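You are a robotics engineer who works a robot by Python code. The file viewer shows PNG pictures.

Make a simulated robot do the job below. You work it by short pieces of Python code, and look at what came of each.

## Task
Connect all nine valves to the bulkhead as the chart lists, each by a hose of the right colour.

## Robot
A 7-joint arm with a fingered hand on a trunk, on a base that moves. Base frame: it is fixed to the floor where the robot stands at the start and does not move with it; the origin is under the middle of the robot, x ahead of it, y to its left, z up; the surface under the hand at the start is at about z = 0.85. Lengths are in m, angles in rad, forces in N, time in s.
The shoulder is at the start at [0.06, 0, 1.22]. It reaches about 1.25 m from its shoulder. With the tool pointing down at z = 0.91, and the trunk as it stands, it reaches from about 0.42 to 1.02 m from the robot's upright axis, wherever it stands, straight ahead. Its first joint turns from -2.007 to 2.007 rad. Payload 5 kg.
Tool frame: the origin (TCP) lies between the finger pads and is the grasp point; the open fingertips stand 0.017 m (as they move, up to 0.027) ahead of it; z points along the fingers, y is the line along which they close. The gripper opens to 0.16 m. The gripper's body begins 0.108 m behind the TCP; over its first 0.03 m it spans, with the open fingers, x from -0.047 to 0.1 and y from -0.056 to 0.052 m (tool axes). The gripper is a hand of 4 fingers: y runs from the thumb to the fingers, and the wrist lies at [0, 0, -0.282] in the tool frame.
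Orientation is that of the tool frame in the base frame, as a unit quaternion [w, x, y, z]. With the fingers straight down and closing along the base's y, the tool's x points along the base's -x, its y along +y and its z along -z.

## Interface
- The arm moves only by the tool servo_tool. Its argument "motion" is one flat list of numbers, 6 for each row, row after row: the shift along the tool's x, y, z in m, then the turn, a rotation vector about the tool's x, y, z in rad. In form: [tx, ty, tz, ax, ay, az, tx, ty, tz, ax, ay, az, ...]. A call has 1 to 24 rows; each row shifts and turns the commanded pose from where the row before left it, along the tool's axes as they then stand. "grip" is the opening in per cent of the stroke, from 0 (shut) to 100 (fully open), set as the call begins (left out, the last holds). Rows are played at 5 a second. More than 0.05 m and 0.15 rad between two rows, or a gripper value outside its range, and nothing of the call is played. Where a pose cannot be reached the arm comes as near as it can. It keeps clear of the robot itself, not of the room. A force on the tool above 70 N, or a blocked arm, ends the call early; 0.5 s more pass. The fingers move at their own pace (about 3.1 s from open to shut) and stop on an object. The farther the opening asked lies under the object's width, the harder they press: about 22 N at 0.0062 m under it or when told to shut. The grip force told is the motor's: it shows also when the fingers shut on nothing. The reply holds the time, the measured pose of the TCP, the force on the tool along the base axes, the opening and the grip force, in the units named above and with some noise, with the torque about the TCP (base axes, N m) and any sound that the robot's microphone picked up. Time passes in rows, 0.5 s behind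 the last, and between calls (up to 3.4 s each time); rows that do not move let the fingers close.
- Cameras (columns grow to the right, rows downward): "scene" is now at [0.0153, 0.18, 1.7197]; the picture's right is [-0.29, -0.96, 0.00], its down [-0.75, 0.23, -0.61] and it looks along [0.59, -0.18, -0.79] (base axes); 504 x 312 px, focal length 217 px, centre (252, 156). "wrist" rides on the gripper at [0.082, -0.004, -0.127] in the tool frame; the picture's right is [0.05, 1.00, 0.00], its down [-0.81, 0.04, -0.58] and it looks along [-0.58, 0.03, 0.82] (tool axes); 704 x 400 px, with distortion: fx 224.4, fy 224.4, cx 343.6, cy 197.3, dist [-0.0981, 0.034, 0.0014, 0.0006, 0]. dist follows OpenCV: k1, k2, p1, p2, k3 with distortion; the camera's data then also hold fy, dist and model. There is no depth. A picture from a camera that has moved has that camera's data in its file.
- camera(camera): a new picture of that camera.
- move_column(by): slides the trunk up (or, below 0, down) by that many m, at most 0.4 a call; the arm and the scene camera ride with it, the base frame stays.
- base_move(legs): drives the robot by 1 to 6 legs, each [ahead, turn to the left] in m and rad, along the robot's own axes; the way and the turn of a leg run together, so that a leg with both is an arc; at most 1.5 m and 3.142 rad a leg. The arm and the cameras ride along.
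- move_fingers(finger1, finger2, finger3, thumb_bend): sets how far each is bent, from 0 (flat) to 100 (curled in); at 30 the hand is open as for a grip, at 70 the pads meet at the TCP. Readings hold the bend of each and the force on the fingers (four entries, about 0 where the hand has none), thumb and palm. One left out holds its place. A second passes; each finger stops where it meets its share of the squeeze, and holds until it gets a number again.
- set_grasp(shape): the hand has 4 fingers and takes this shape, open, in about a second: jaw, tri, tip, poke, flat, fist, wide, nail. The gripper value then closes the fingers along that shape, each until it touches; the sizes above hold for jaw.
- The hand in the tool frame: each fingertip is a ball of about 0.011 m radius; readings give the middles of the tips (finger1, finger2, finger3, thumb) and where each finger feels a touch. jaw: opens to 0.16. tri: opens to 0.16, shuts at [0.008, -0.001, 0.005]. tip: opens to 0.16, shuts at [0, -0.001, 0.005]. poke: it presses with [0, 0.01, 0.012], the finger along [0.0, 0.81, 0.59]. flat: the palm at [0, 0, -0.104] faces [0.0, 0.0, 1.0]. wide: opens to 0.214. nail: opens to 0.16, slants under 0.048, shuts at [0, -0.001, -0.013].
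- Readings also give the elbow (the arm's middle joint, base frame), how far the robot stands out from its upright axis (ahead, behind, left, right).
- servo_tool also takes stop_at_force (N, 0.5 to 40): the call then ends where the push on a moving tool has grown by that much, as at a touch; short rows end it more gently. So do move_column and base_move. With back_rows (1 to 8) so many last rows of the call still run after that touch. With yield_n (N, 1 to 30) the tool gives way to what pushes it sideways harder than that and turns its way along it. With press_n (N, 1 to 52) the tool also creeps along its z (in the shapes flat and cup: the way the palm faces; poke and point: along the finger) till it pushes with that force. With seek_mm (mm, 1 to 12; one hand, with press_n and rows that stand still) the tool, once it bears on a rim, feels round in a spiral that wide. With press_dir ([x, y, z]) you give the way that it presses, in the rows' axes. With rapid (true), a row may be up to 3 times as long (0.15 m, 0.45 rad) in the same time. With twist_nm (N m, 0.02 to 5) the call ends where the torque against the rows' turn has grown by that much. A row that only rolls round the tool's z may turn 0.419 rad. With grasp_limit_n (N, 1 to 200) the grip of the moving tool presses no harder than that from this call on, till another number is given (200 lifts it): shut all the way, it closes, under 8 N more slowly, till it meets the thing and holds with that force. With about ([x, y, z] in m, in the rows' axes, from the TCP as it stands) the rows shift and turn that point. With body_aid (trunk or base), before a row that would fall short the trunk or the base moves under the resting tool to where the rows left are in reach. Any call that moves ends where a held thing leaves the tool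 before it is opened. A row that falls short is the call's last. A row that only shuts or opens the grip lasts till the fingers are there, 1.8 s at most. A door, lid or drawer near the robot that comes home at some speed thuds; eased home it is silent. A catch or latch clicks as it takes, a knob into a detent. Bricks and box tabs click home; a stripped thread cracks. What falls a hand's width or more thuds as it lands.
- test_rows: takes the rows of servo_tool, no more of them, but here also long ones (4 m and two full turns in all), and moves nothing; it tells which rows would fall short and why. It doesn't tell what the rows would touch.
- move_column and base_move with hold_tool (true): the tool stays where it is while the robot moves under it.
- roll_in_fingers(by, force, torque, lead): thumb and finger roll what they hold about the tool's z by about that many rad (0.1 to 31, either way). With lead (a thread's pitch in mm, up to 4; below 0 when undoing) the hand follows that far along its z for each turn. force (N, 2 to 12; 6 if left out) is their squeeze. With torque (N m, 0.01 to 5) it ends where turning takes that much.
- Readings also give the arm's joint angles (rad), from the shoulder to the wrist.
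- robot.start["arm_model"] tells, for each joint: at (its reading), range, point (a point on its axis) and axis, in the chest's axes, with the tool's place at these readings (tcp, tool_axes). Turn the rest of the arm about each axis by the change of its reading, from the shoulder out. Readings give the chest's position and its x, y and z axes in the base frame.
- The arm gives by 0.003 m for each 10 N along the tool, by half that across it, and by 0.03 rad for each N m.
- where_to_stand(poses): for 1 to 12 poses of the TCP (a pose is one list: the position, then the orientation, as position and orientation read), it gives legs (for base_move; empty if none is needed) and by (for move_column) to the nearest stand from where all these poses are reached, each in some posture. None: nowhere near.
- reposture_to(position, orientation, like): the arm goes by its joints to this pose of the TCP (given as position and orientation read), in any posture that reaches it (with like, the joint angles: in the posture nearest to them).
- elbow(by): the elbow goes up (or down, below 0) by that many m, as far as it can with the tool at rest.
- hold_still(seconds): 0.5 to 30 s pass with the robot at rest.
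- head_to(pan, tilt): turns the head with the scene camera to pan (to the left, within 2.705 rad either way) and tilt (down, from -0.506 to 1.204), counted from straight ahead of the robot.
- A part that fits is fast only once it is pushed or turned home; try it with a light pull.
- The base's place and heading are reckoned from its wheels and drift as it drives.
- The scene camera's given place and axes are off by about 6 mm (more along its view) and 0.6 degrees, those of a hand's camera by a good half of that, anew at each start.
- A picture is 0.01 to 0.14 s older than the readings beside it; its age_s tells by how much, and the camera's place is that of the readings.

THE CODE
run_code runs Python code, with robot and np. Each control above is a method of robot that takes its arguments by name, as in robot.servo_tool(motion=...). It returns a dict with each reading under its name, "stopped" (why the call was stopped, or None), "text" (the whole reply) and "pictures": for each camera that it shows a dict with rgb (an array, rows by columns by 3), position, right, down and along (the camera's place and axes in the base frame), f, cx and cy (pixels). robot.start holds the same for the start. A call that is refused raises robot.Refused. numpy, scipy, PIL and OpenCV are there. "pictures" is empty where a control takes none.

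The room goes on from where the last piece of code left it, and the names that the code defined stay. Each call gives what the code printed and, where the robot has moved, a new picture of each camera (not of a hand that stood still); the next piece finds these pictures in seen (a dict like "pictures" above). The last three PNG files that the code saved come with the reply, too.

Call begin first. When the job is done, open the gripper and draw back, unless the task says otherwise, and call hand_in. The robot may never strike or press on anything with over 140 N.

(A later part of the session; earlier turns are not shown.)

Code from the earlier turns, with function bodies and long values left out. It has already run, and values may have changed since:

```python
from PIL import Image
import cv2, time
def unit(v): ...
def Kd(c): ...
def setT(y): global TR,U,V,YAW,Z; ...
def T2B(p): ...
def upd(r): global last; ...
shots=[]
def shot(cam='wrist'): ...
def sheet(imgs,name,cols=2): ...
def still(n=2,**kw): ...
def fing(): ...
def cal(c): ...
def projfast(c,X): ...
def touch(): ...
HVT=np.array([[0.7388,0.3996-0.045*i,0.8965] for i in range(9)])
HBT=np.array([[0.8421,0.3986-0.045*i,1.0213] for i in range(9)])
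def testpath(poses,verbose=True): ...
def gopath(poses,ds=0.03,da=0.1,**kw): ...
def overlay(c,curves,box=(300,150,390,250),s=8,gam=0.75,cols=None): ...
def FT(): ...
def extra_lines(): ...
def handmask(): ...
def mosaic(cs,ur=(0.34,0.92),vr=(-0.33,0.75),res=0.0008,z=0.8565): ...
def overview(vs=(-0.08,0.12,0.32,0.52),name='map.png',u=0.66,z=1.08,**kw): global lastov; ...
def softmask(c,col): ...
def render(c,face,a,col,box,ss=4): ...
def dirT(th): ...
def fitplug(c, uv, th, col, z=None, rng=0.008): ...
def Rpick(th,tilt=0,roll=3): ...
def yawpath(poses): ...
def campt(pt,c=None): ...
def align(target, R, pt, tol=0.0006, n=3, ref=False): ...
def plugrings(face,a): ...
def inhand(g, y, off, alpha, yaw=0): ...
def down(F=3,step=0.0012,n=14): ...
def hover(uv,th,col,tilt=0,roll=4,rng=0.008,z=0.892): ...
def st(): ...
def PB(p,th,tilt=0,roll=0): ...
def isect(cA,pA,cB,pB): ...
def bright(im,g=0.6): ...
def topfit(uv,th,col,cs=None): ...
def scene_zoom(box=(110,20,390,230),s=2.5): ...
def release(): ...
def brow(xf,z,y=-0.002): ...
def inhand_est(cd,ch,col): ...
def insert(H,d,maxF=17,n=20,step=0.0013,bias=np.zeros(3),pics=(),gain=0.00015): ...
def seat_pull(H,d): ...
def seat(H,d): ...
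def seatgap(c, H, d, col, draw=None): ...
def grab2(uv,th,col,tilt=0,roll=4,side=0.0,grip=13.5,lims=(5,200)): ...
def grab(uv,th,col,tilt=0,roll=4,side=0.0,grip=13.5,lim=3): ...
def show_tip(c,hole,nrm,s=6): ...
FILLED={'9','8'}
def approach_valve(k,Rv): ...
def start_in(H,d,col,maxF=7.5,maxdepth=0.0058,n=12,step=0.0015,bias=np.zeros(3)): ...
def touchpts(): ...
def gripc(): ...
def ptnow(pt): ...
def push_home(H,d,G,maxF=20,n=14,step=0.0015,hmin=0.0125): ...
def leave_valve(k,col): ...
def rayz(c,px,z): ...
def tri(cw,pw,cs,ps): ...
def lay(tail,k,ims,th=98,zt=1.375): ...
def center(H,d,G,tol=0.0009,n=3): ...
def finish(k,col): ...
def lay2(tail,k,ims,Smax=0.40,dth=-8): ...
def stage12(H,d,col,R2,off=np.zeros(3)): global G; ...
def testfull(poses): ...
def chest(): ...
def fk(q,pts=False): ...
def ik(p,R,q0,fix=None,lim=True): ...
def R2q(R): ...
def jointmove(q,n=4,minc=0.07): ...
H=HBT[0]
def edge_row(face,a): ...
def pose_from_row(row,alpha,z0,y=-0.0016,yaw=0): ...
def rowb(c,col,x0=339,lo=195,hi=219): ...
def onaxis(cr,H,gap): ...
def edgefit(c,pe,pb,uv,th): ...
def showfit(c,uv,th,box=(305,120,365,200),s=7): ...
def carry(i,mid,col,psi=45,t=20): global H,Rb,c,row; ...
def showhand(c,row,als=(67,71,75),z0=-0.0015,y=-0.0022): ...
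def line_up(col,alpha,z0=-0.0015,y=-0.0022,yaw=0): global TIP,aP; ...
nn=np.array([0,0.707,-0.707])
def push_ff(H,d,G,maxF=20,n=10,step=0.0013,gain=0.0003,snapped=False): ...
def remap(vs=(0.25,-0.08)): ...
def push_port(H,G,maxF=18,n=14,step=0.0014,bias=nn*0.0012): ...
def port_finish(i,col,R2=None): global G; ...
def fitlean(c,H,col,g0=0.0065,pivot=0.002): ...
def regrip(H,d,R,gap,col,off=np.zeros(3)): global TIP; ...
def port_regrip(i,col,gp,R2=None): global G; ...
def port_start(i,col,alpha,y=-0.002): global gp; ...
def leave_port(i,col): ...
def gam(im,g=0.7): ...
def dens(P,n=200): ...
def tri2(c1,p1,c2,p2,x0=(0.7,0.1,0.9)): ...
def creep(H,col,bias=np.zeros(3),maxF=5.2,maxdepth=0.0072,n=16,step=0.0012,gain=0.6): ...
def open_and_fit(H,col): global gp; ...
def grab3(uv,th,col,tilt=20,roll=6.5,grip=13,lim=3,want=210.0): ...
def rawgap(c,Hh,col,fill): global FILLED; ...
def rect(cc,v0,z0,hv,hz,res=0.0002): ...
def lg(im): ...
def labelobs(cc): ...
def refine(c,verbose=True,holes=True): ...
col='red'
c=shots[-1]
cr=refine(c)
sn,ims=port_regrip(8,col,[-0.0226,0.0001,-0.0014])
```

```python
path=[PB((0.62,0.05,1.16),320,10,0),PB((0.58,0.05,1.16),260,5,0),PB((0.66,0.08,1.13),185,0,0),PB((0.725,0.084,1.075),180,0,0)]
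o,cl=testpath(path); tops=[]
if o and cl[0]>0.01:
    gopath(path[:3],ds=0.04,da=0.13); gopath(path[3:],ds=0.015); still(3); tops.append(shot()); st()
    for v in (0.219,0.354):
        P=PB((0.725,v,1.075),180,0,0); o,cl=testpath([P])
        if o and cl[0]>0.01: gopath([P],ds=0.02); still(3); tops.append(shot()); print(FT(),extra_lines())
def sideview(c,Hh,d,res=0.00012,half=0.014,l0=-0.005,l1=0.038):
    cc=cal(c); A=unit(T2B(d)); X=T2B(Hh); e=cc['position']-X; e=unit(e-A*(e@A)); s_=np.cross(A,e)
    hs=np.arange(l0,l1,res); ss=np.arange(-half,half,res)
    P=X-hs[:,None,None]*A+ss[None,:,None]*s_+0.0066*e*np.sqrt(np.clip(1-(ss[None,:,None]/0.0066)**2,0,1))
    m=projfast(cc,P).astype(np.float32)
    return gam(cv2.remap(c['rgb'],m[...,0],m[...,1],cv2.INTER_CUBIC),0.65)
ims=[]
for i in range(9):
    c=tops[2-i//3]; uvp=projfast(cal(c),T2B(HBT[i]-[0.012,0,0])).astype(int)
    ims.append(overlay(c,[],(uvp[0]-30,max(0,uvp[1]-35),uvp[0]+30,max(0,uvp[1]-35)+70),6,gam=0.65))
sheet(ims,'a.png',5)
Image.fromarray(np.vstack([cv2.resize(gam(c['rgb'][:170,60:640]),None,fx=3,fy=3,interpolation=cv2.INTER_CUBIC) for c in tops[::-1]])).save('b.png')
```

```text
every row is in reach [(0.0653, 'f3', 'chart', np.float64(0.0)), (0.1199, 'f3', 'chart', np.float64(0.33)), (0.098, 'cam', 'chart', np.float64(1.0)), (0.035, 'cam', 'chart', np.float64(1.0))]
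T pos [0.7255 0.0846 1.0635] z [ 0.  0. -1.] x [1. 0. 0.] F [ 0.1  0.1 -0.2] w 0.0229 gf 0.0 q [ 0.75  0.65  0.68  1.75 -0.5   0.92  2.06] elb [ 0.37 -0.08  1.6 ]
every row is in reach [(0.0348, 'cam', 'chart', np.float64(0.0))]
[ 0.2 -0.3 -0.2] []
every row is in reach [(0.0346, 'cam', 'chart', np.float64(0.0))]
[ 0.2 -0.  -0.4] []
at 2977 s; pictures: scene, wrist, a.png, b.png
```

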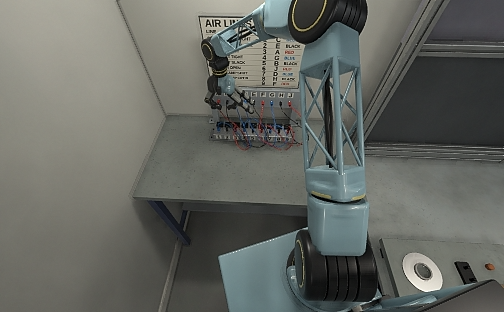

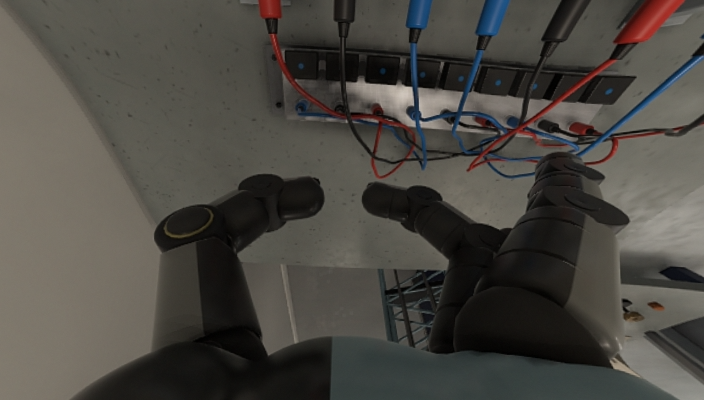

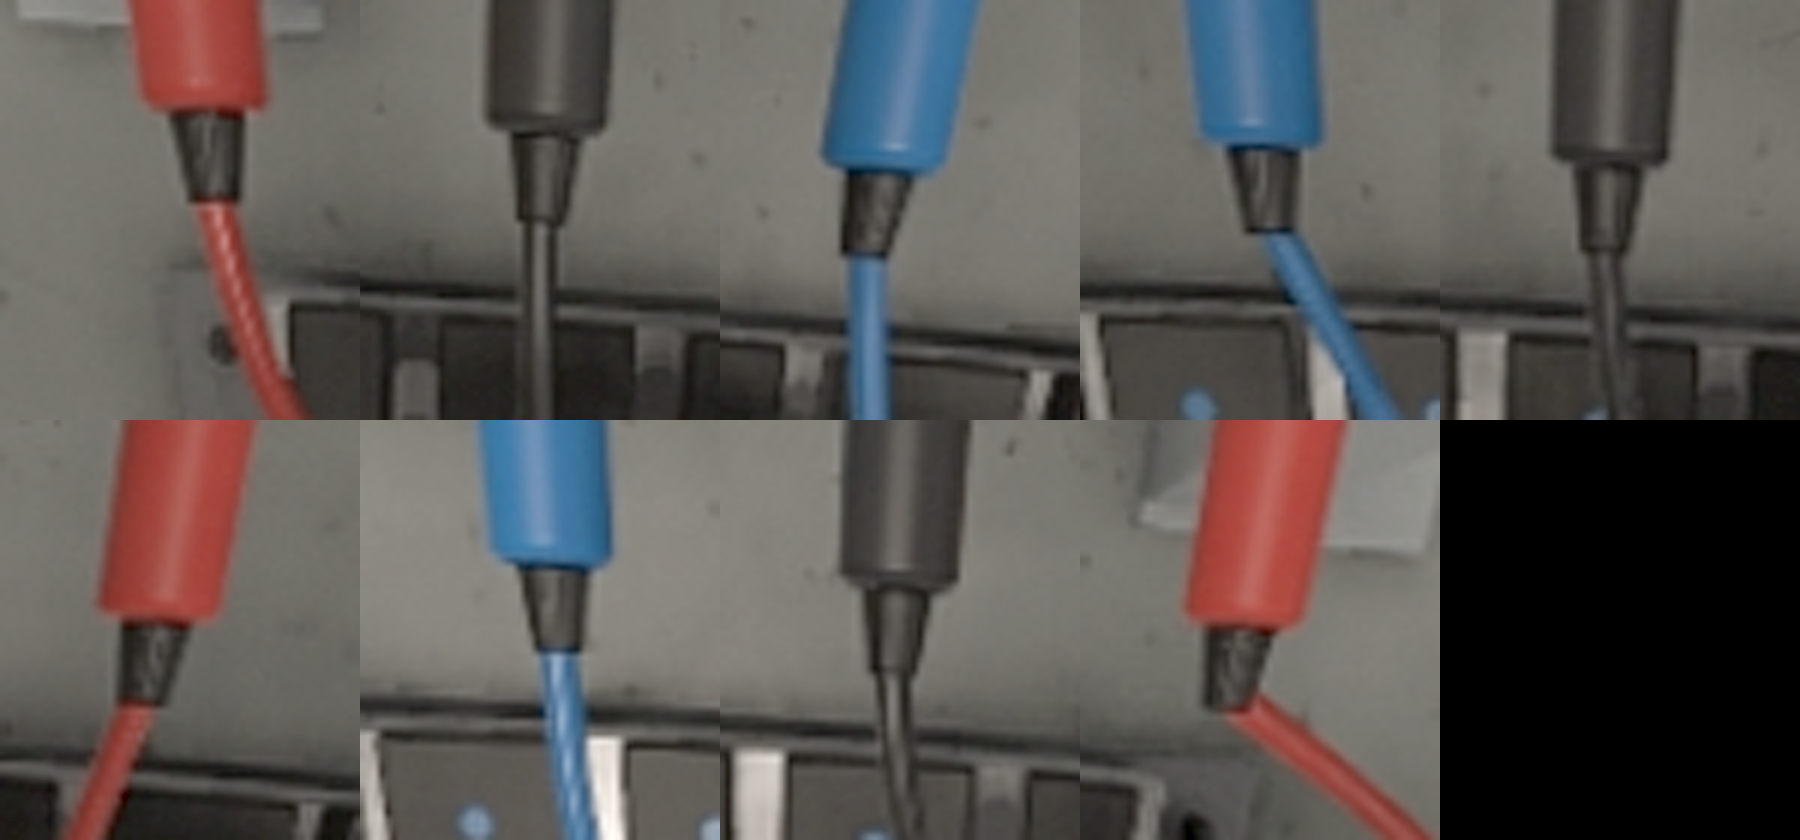

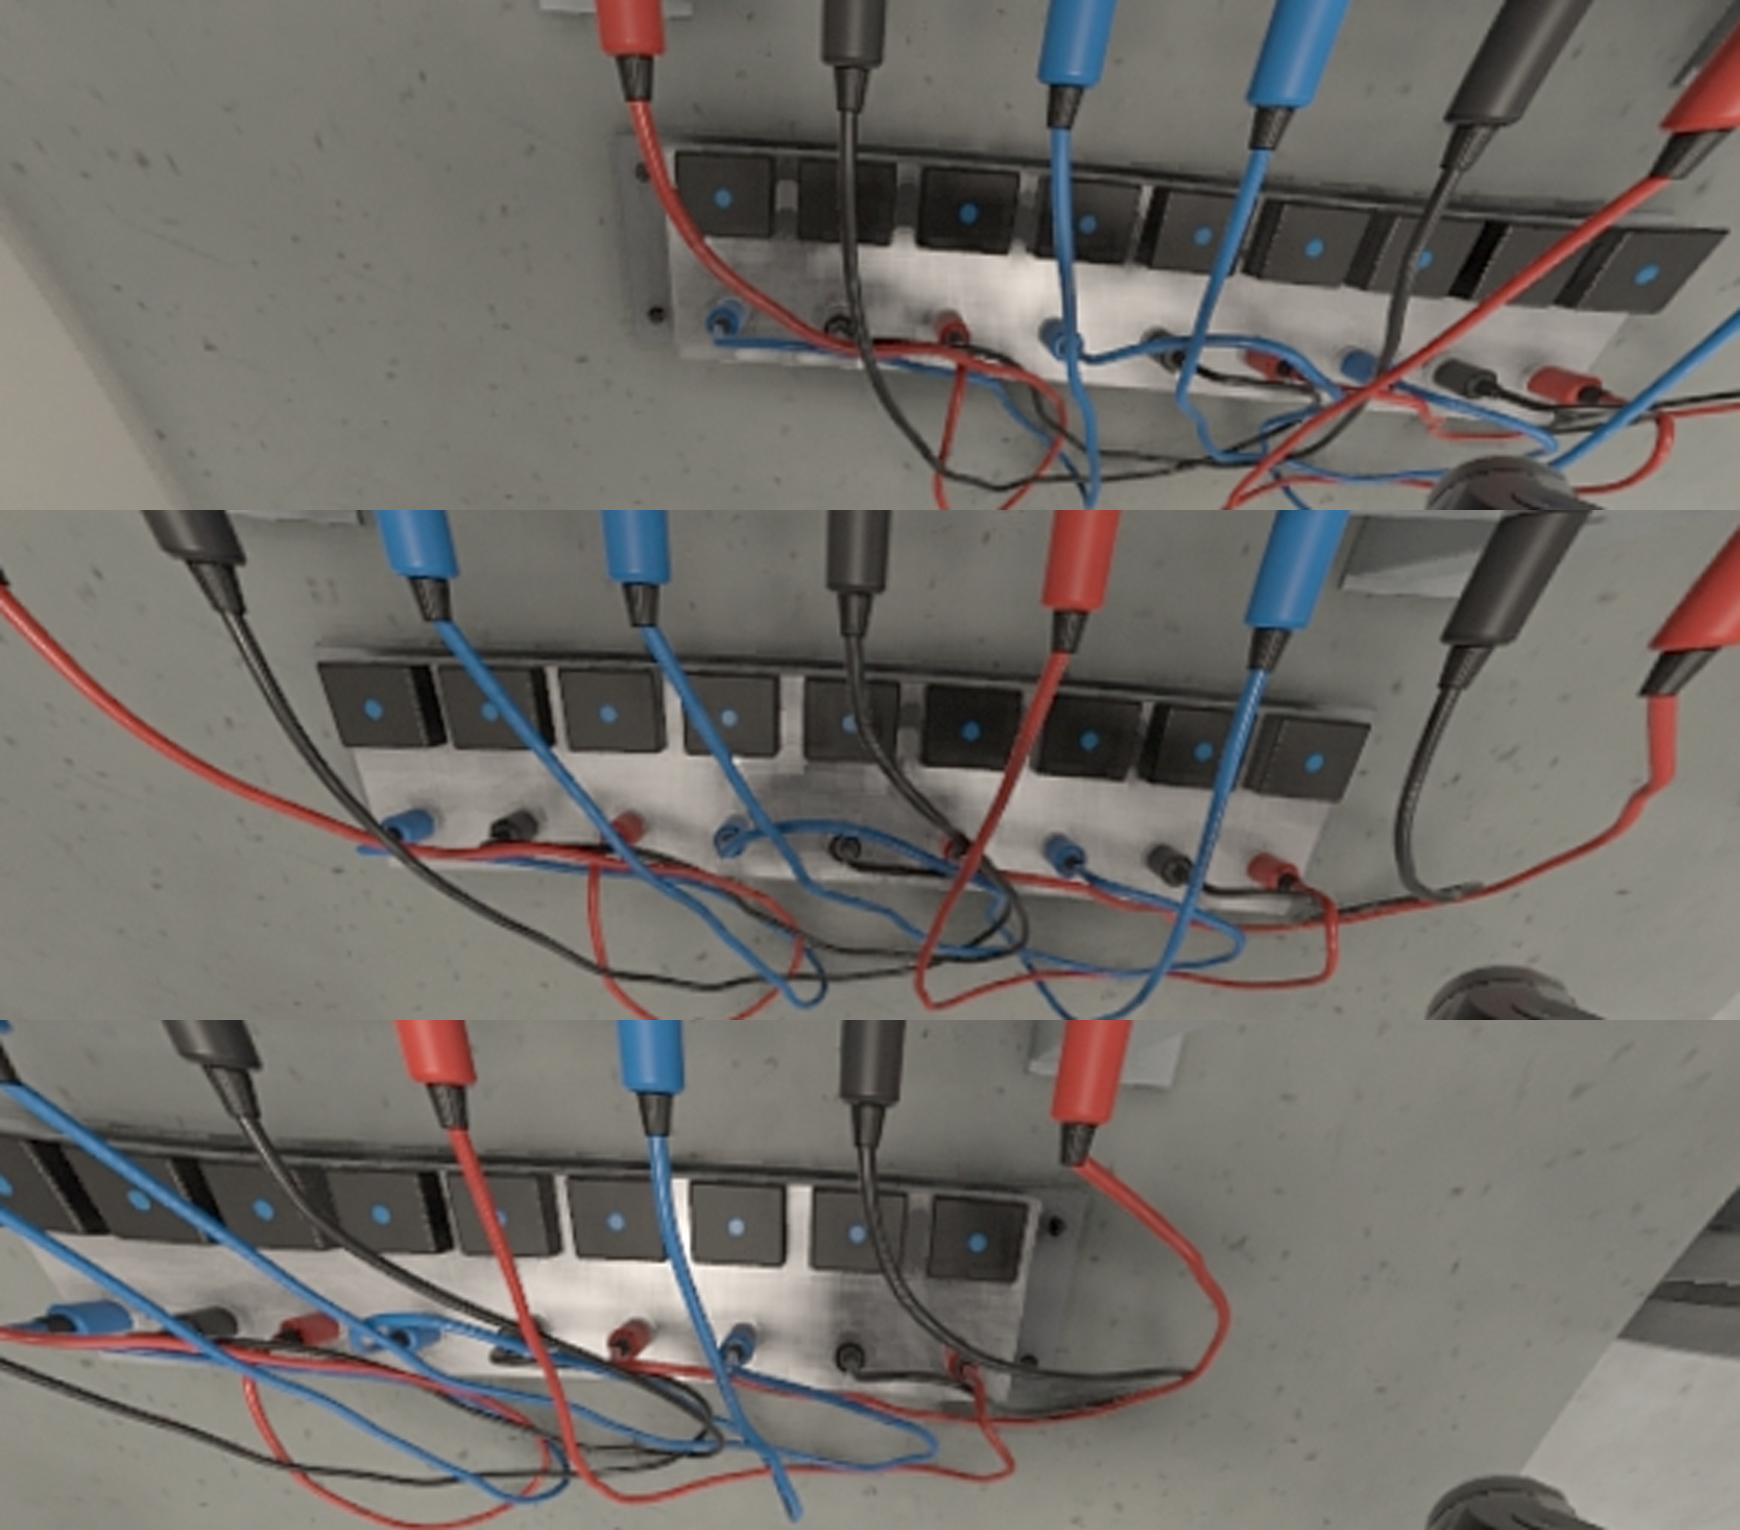

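```python
ims=[]
for i in range(9):
    c=tops[2-i//3]; im=sideview(c,HBT[i],(1,0,0),res=0.00014,l0=0.010,l1=0.040); im=im.copy()
    for h in (0.024,0.033): cv2.line(im,(0,int((h-0.010)/0.00014)),(25,int((h-0.010)/0.00014)),(0,255,0),1); cv2.line(im,(175,int((h-0.010)/0.00014)),(200,int((h-0.010)/0.00014)),(0,255,0),1)
    ims.append(im)
sheet(ims,'a.png',9)
path=[PB((0.62,0.32,1.12),200,0,0),PB((0.56,0.30,1.10),290,10,0),PB((0.58,0.33,1.03),360,35,0),PB((0.615,0.354,0.985),360,42,0)]
o,cl=testpath(path); fronts=[]
if o and cl[0]>0.015:
    gopath(path[:3],ds=0.035,da=0.12,grip=100); gopath(path[3:],ds=0.015); still(3); fronts.append(shot()); st(); print(FT())
    Image.fromarray(cv2.resize(gam(fronts[0]['rgb']),None,fx=2.5,fy=2.5,interpolation=cv2.INTER_CUBIC)).save('b.png')
```

```text
every row is in reach [(0.0359, 'cam', 'chart', np.float64(0.0)), (0.118, 'f1', 'plate', np.float64(0.46)), (0.145, 'f3', 'plate', np.float64(0.0)), (0.1076, 'f1', 'table', np.float64(1.0))]
T pos [0.6226 0.3573 0.9757] z [ 0.67  0.   -0.74] x [-0.74  0.01 -0.67] F [ 0.2  0.8 -0.1] w 0.1601 gf 0.0 q [ 0.36  0.83  0.87  2.22 -2.03  1.02  0.78] elb [0.45 0.05 1.54]
[0.1 0.1 0.2]
at 2985 s; pictures: scene, wrist, a.png, b.png
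```

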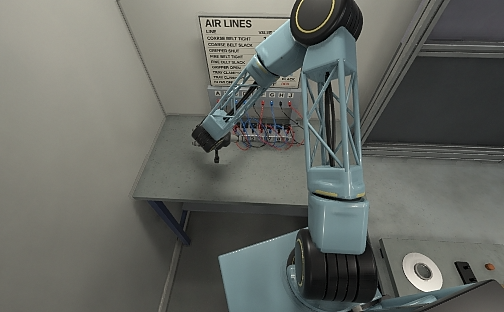

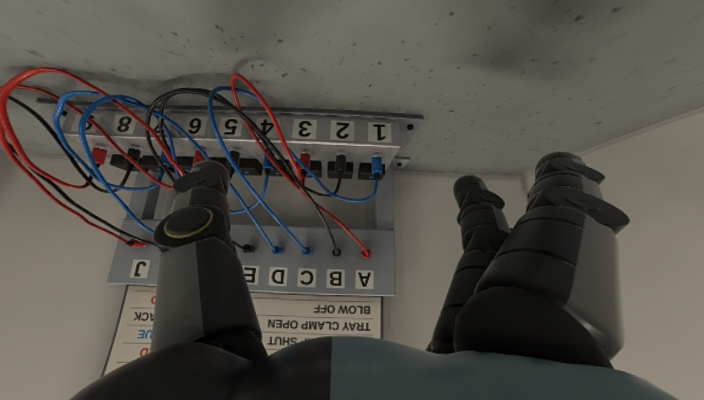

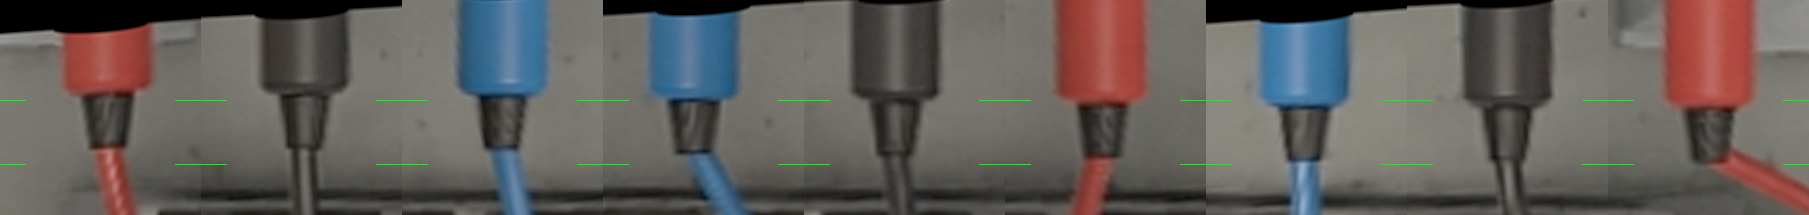

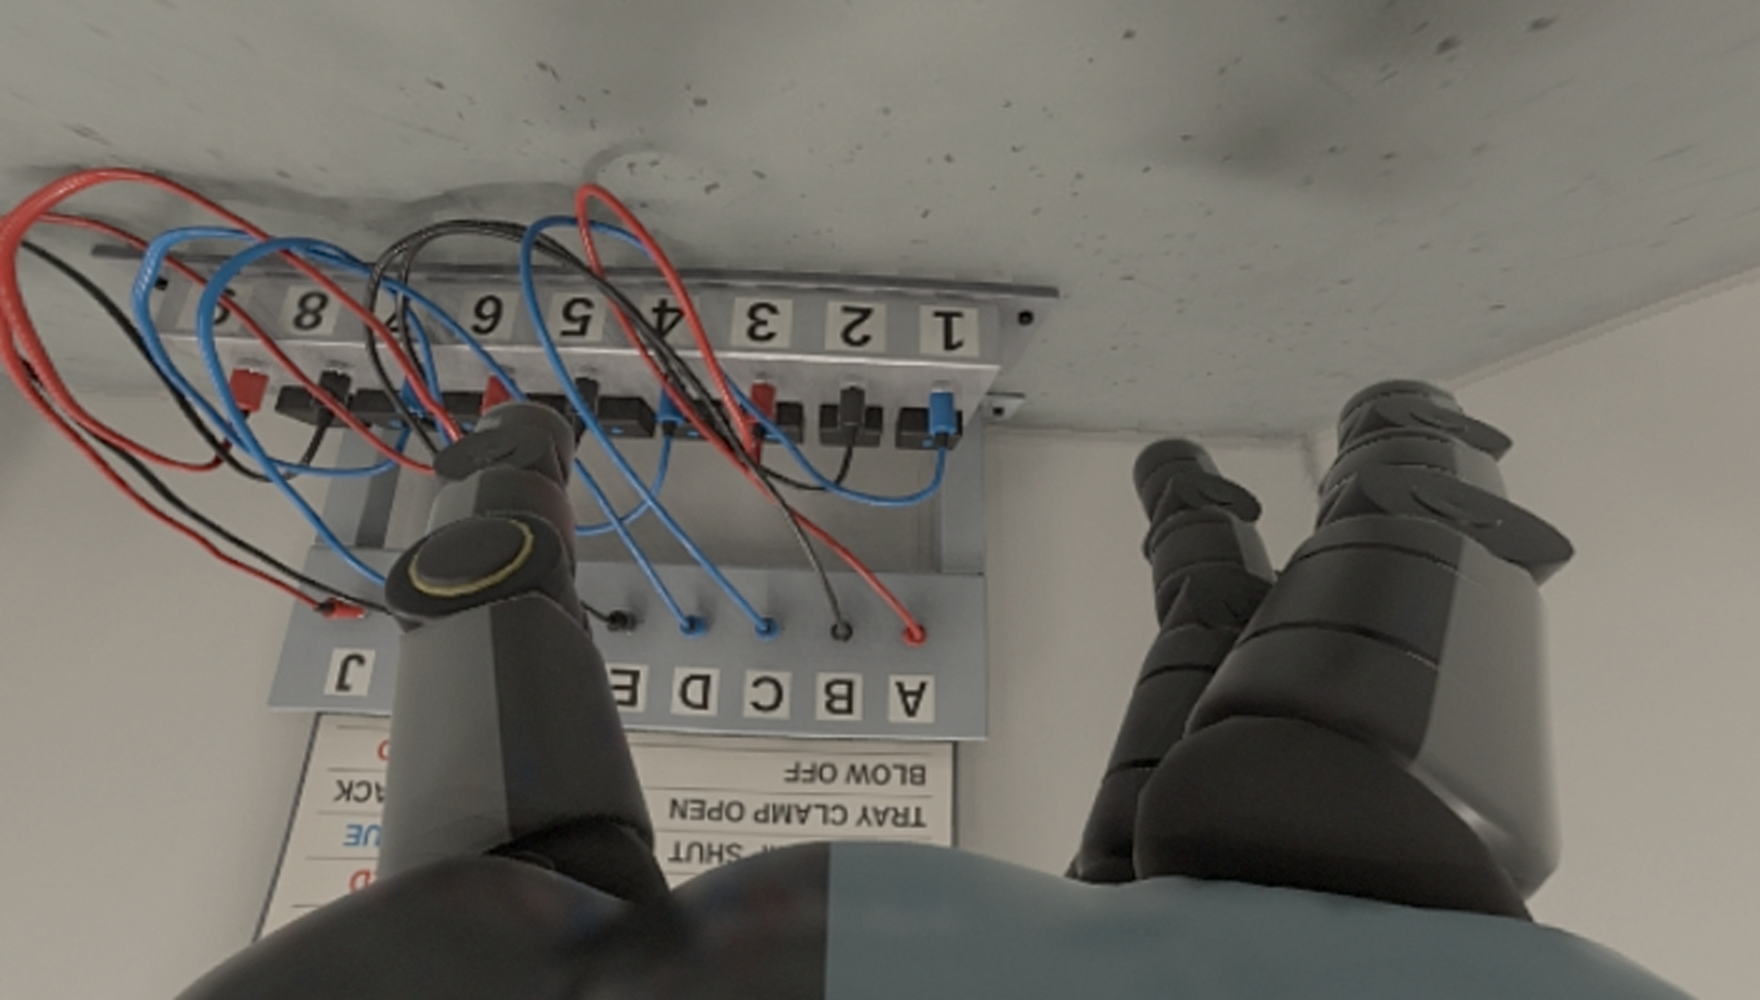

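```python
for v in (0.27,0.19,0.11,0.04):
    P=PB((0.605,v,0.995),360,42,0); o,cl=testpath([P])
    if o and cl[0]>0.015:
        gopath([P],ds=0.018); still(3); fronts.append(shot()); print(FT(),extra_lines())
rows_=[]
for c in fronts:
    cc=cal(c); vs=np.arange(0.425,0.01,-0.00022); zs=np.arange(0.937,0.888,-0.00022)
    X=(HVT[0][0]-0.005)*U+vs[None,:,None]*V+zs[:,None,None]*Z
    m=projfast(cc,X).astype(np.float32); im=gam(cv2.remap(c['rgb'],m[...,0],m[...,1],cv2.INTER_CUBIC),0.6).copy()
    for h in (0.8965+0.006,0.8965+0.024):
        y=int((0.937-h)/0.00022)
        for i in range(10):
            x=int((0.425-(0.3996+0.0225-0.045*i))/0.00022); cv2.line(im,(x-30,y),(x+30,y),(0,255,0),1)
    rows_.append(im)
Image.fromarray(np.vstack(rows_)).save('a.png')
Image.fromarray(np.vstack([cv2.resize(gam(c['rgb'][50:330,100:600][::-1,::-1]),None,fx=3,fy=3,interpolation=cv2.INTER_CUBIC) for c in (fronts[1],fronts[3])])).save('b.png')
```

```text
every row is in reach [(0.1088, 'f1', 'table', np.float64(0.0))]
[ 0.2 -0.1  0. ] []
every row is in reach [(0.1158, 'f1', 'table', np.float64(0.0))]
[-0.  -0.2 -0.4] []
every row is in reach [(0.1176, 'f1', 'table', np.float64(0.0))]
[0.1 0.1 0.2] []
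every row is in reach [(0.1176, 'f1', 'table', np.float64(0.92))]
[-0.4 -0.1  0. ] []
at 2994 s; pictures: scene, wrist, a.png, b.png
```

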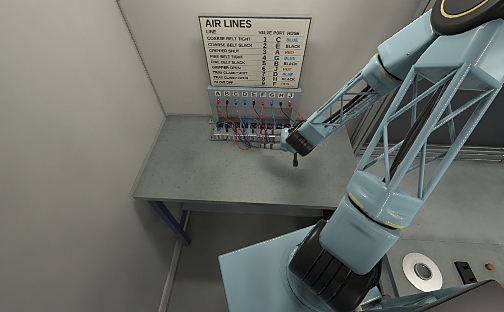

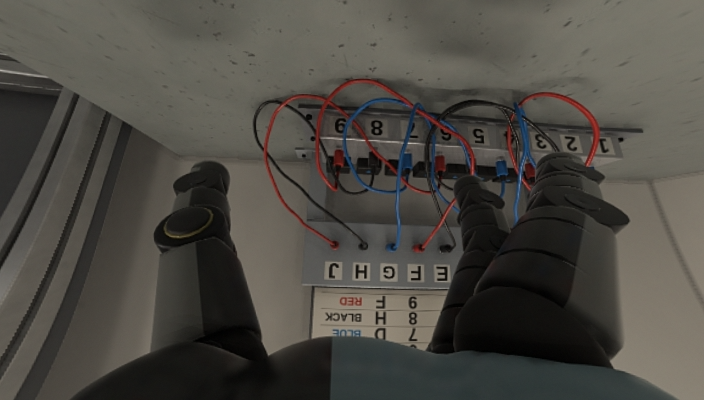

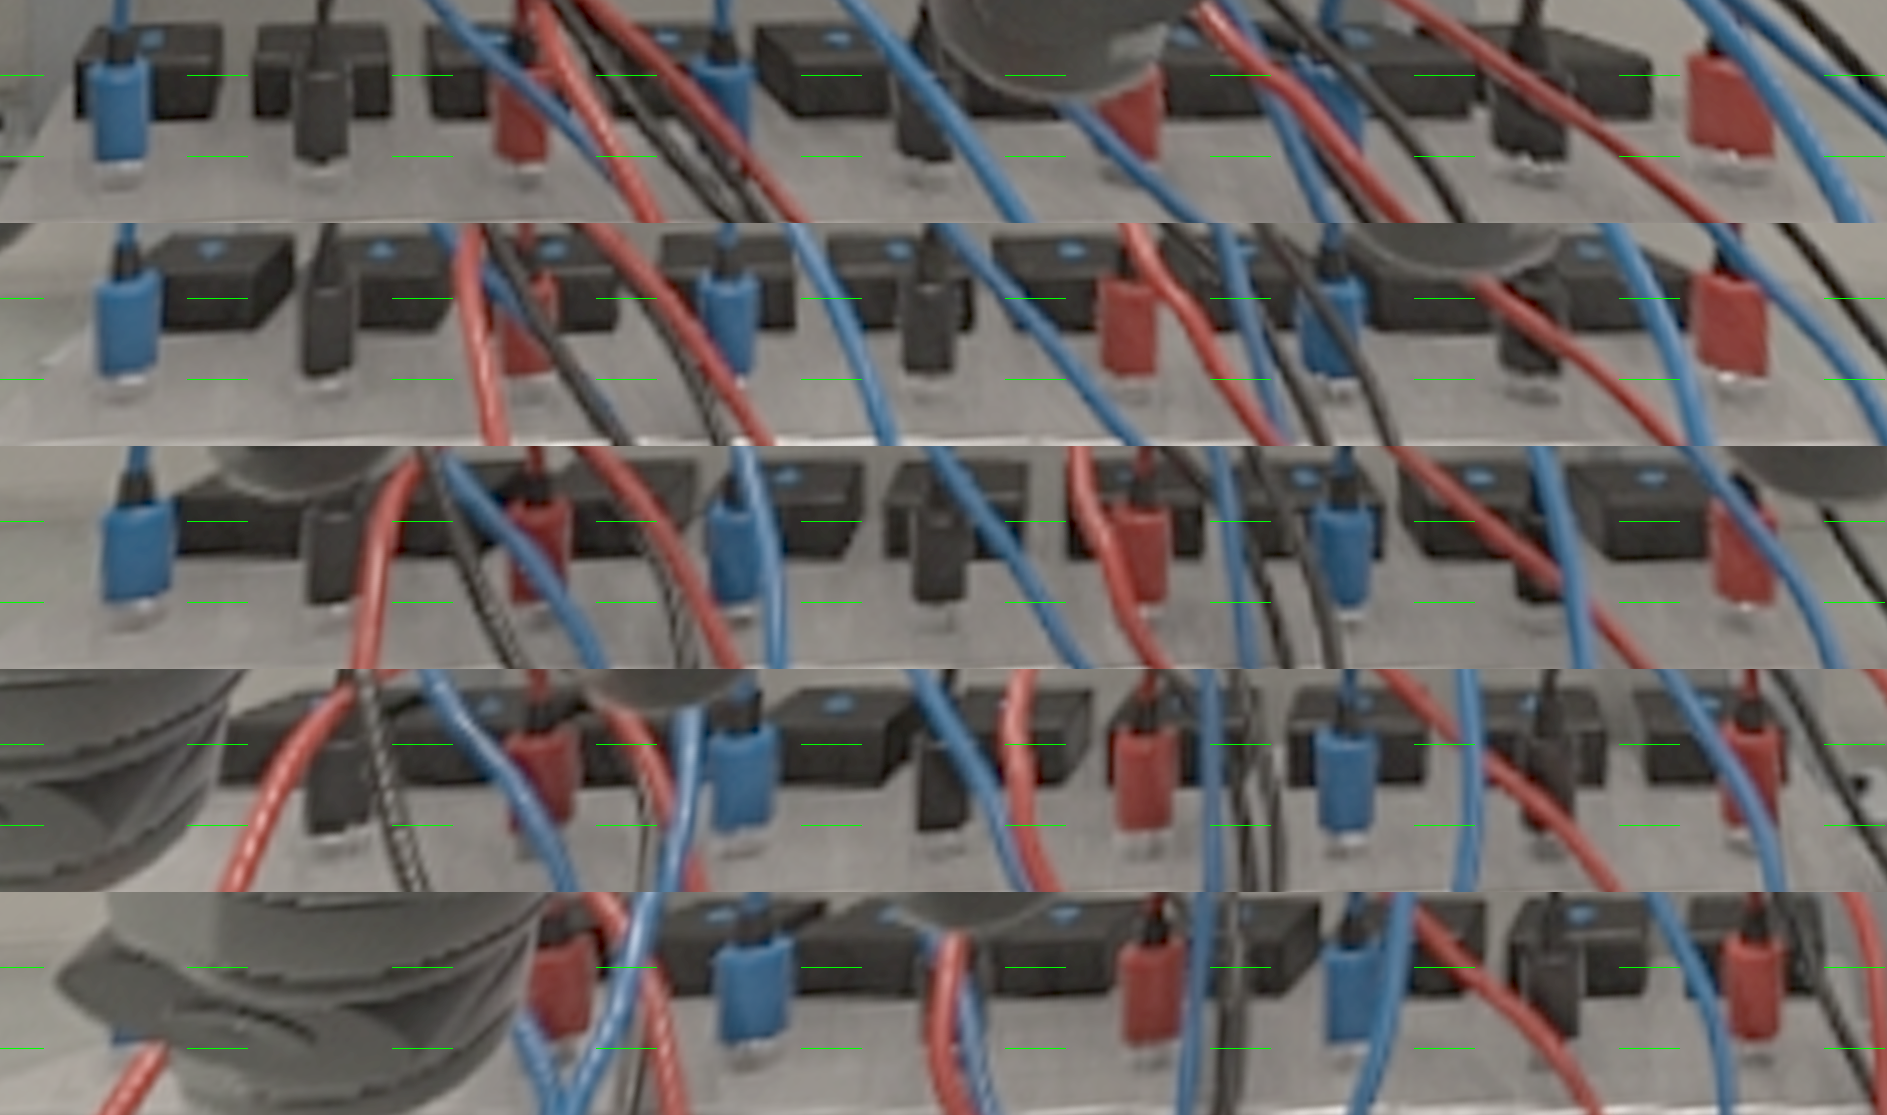

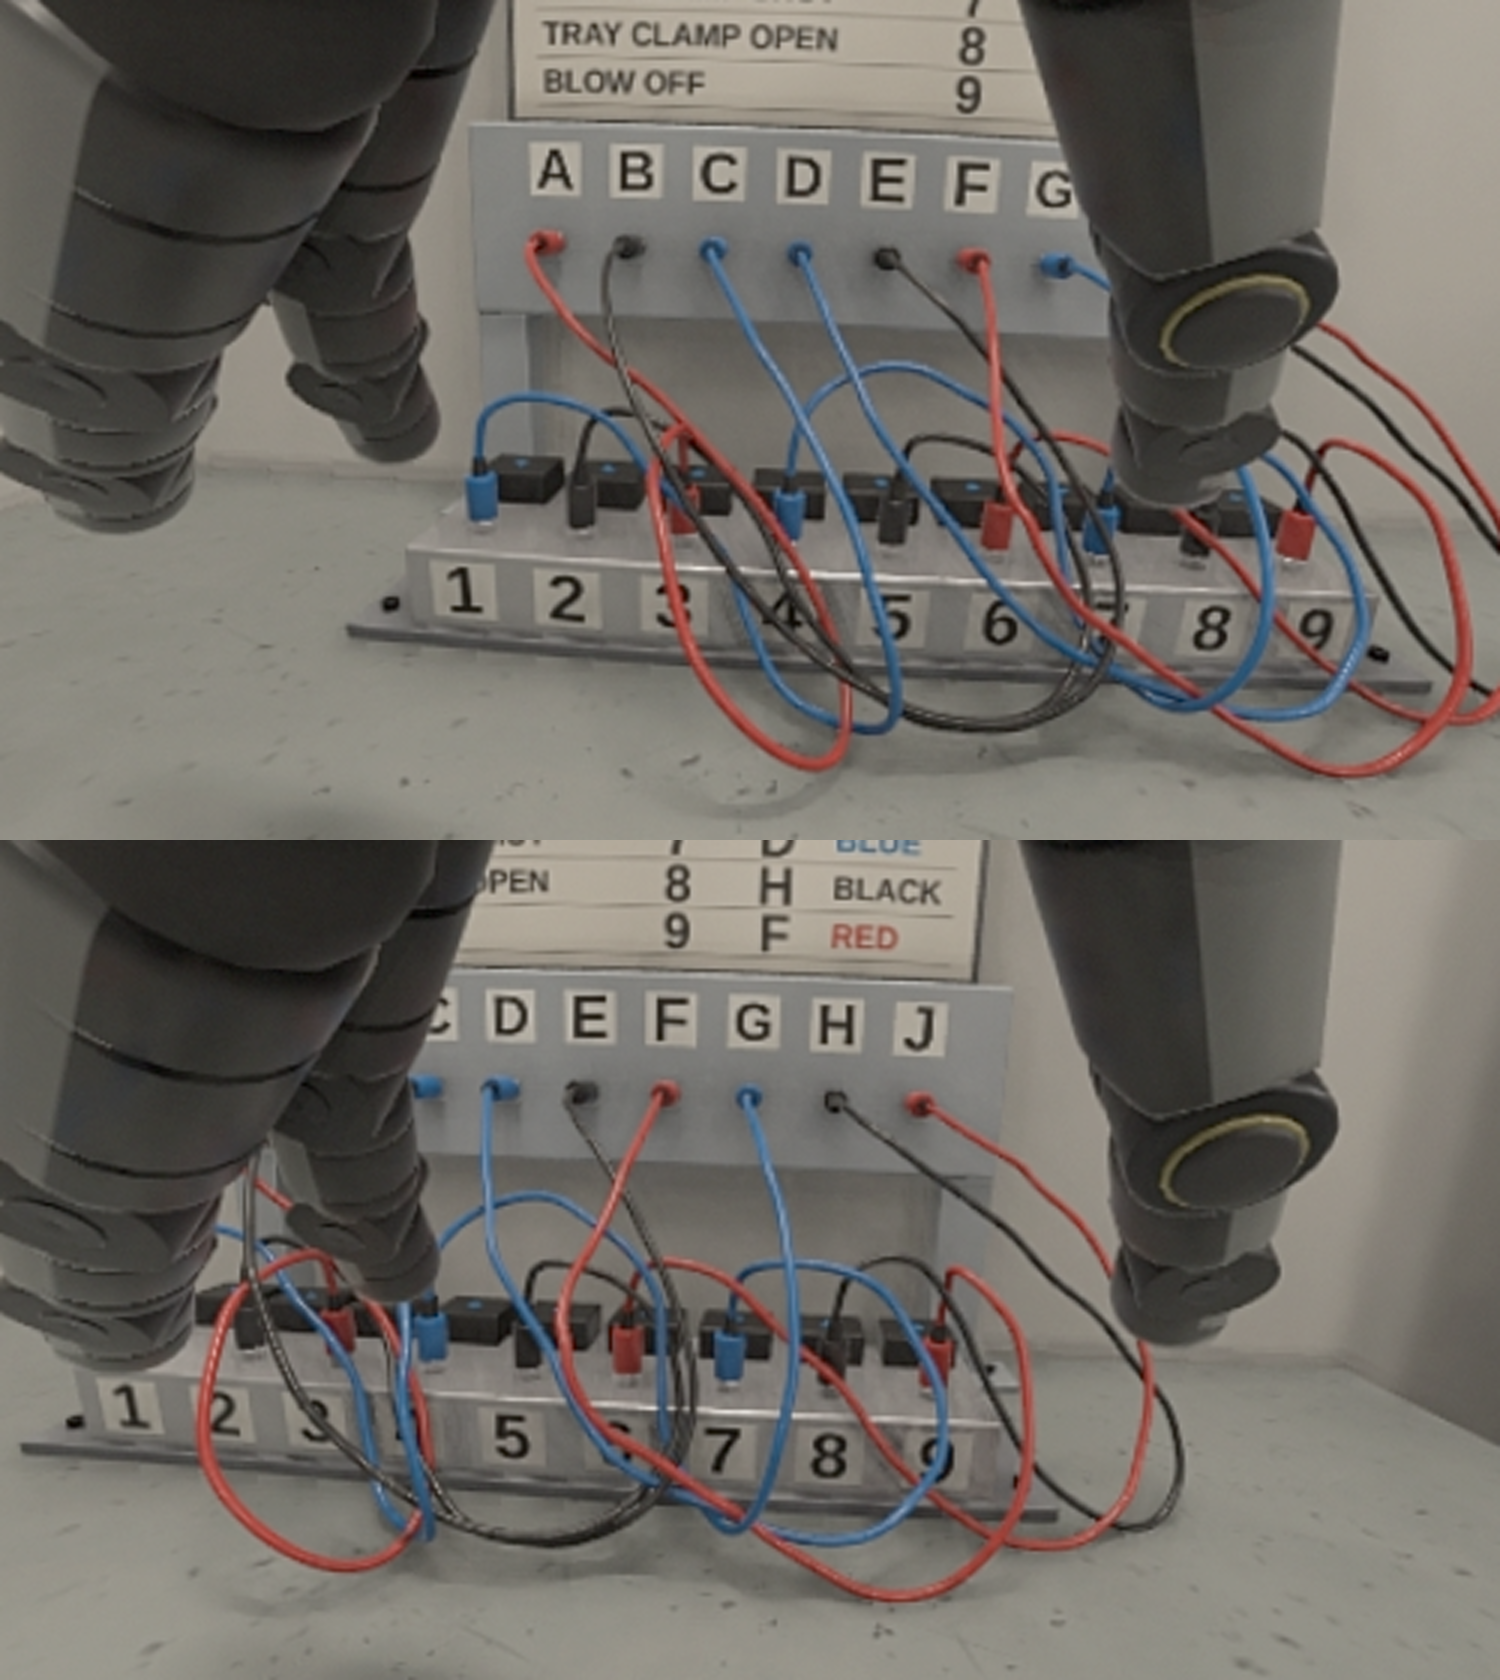

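```python
path=[PB((0.55,0.0,1.08),345,25,0),PB((0.52,-0.08,1.18),300,5,0)]
o,cl=testpath(path)
if o: gopath(path,ds=0.025,da=0.1,grip=100)
upd(robot.hold_still(seconds=5)); st(); print(extra_lines()); fing()
Image.fromarray(scene_zoom((190,5,330,165),8)).save('a.png')
```

```text
every row is in reach [(0.1183, 'f1', 'table', np.float64(0.0)), (0.2054, 'f3', 'plate', np.float64(0.62))]
T pos [ 0.5215 -0.0801  1.1665] z [ 0.05 -0.08 -1.  ] x [-0.5   0.86 -0.09] F [ 0.1  1.1 -0.3] w 0.1601 gf 0.0 q [ 1.25  0.1   0.76  2.2  -0.19  0.82 -0.54] elb [ 0.13 -0.02  1.72]
[]
nail w 0.1601 bend [2.0, 30.0, 1.0, 30.0] tips [[0.0302, 0.1246, -0.0149], [-0.0004, 0.09, 0.0059], [-0.0298, 0.1252, -0.0159], [-0.0005, -0.0929, 0.0037]] ff [0.0, 0.0, 0.0, 0.0, 0.0, 0.0] gf 0.0
at 3002 s; pictures: scene, wrist, a.png
```

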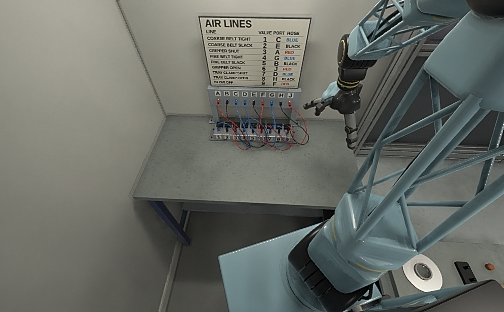

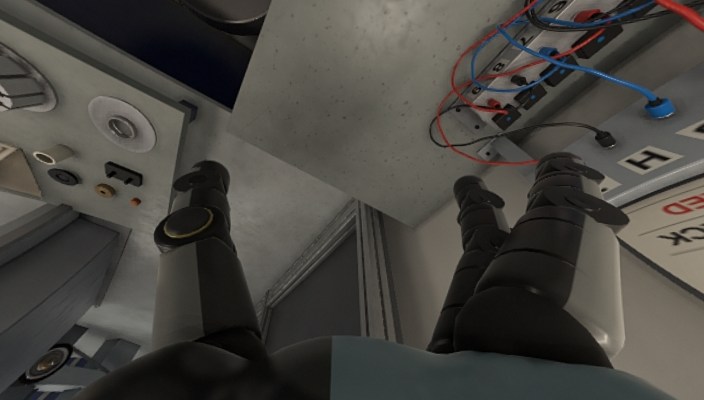

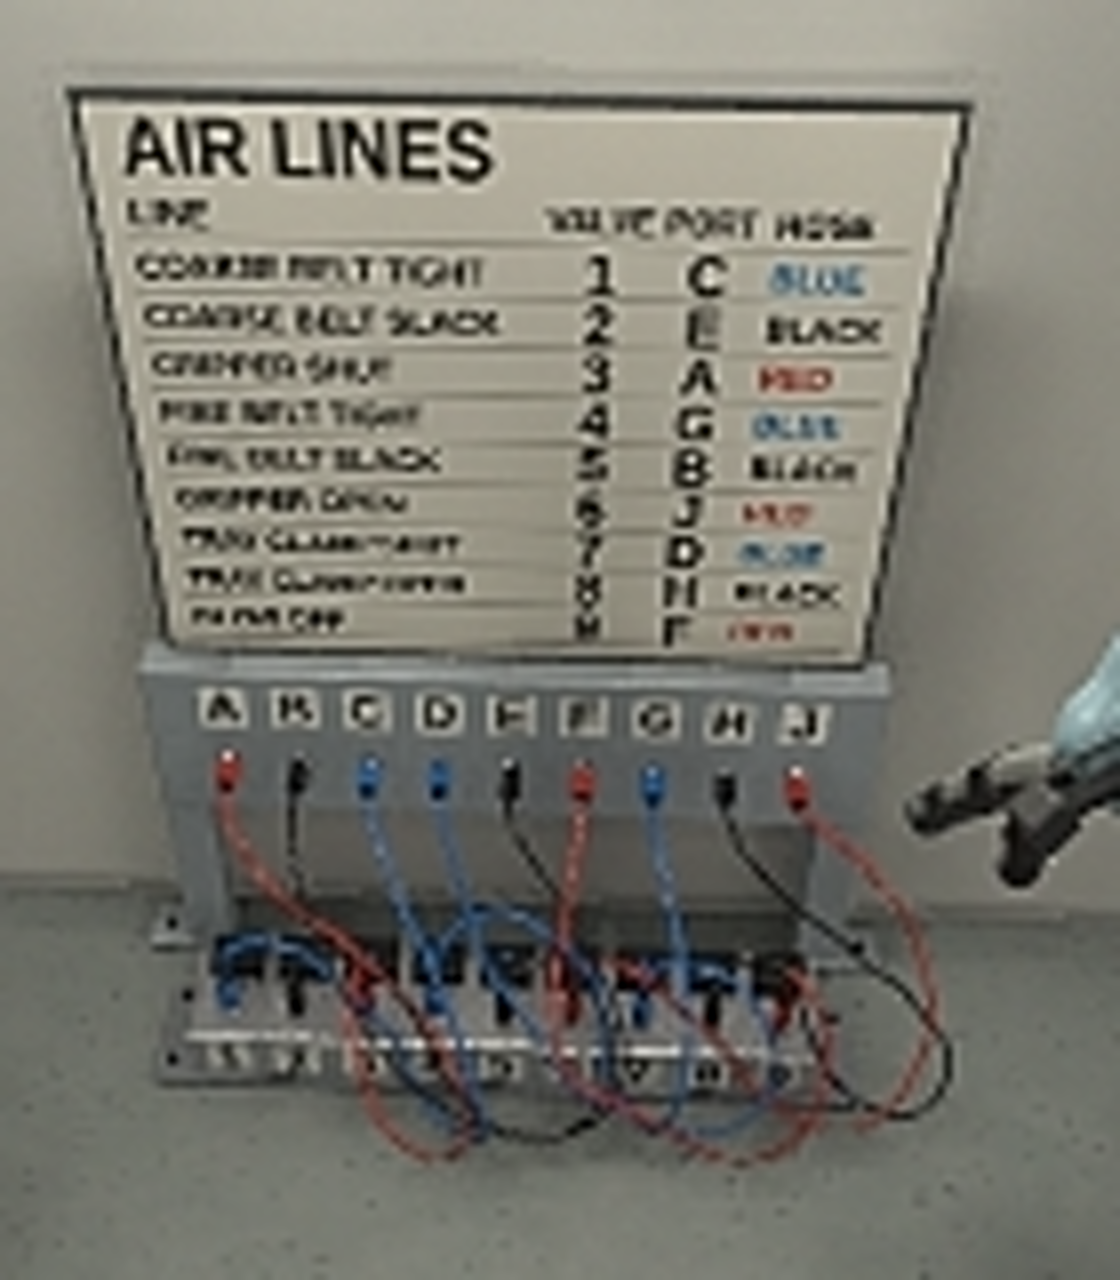

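Request:
hand_in()

```text
Handed in.
```

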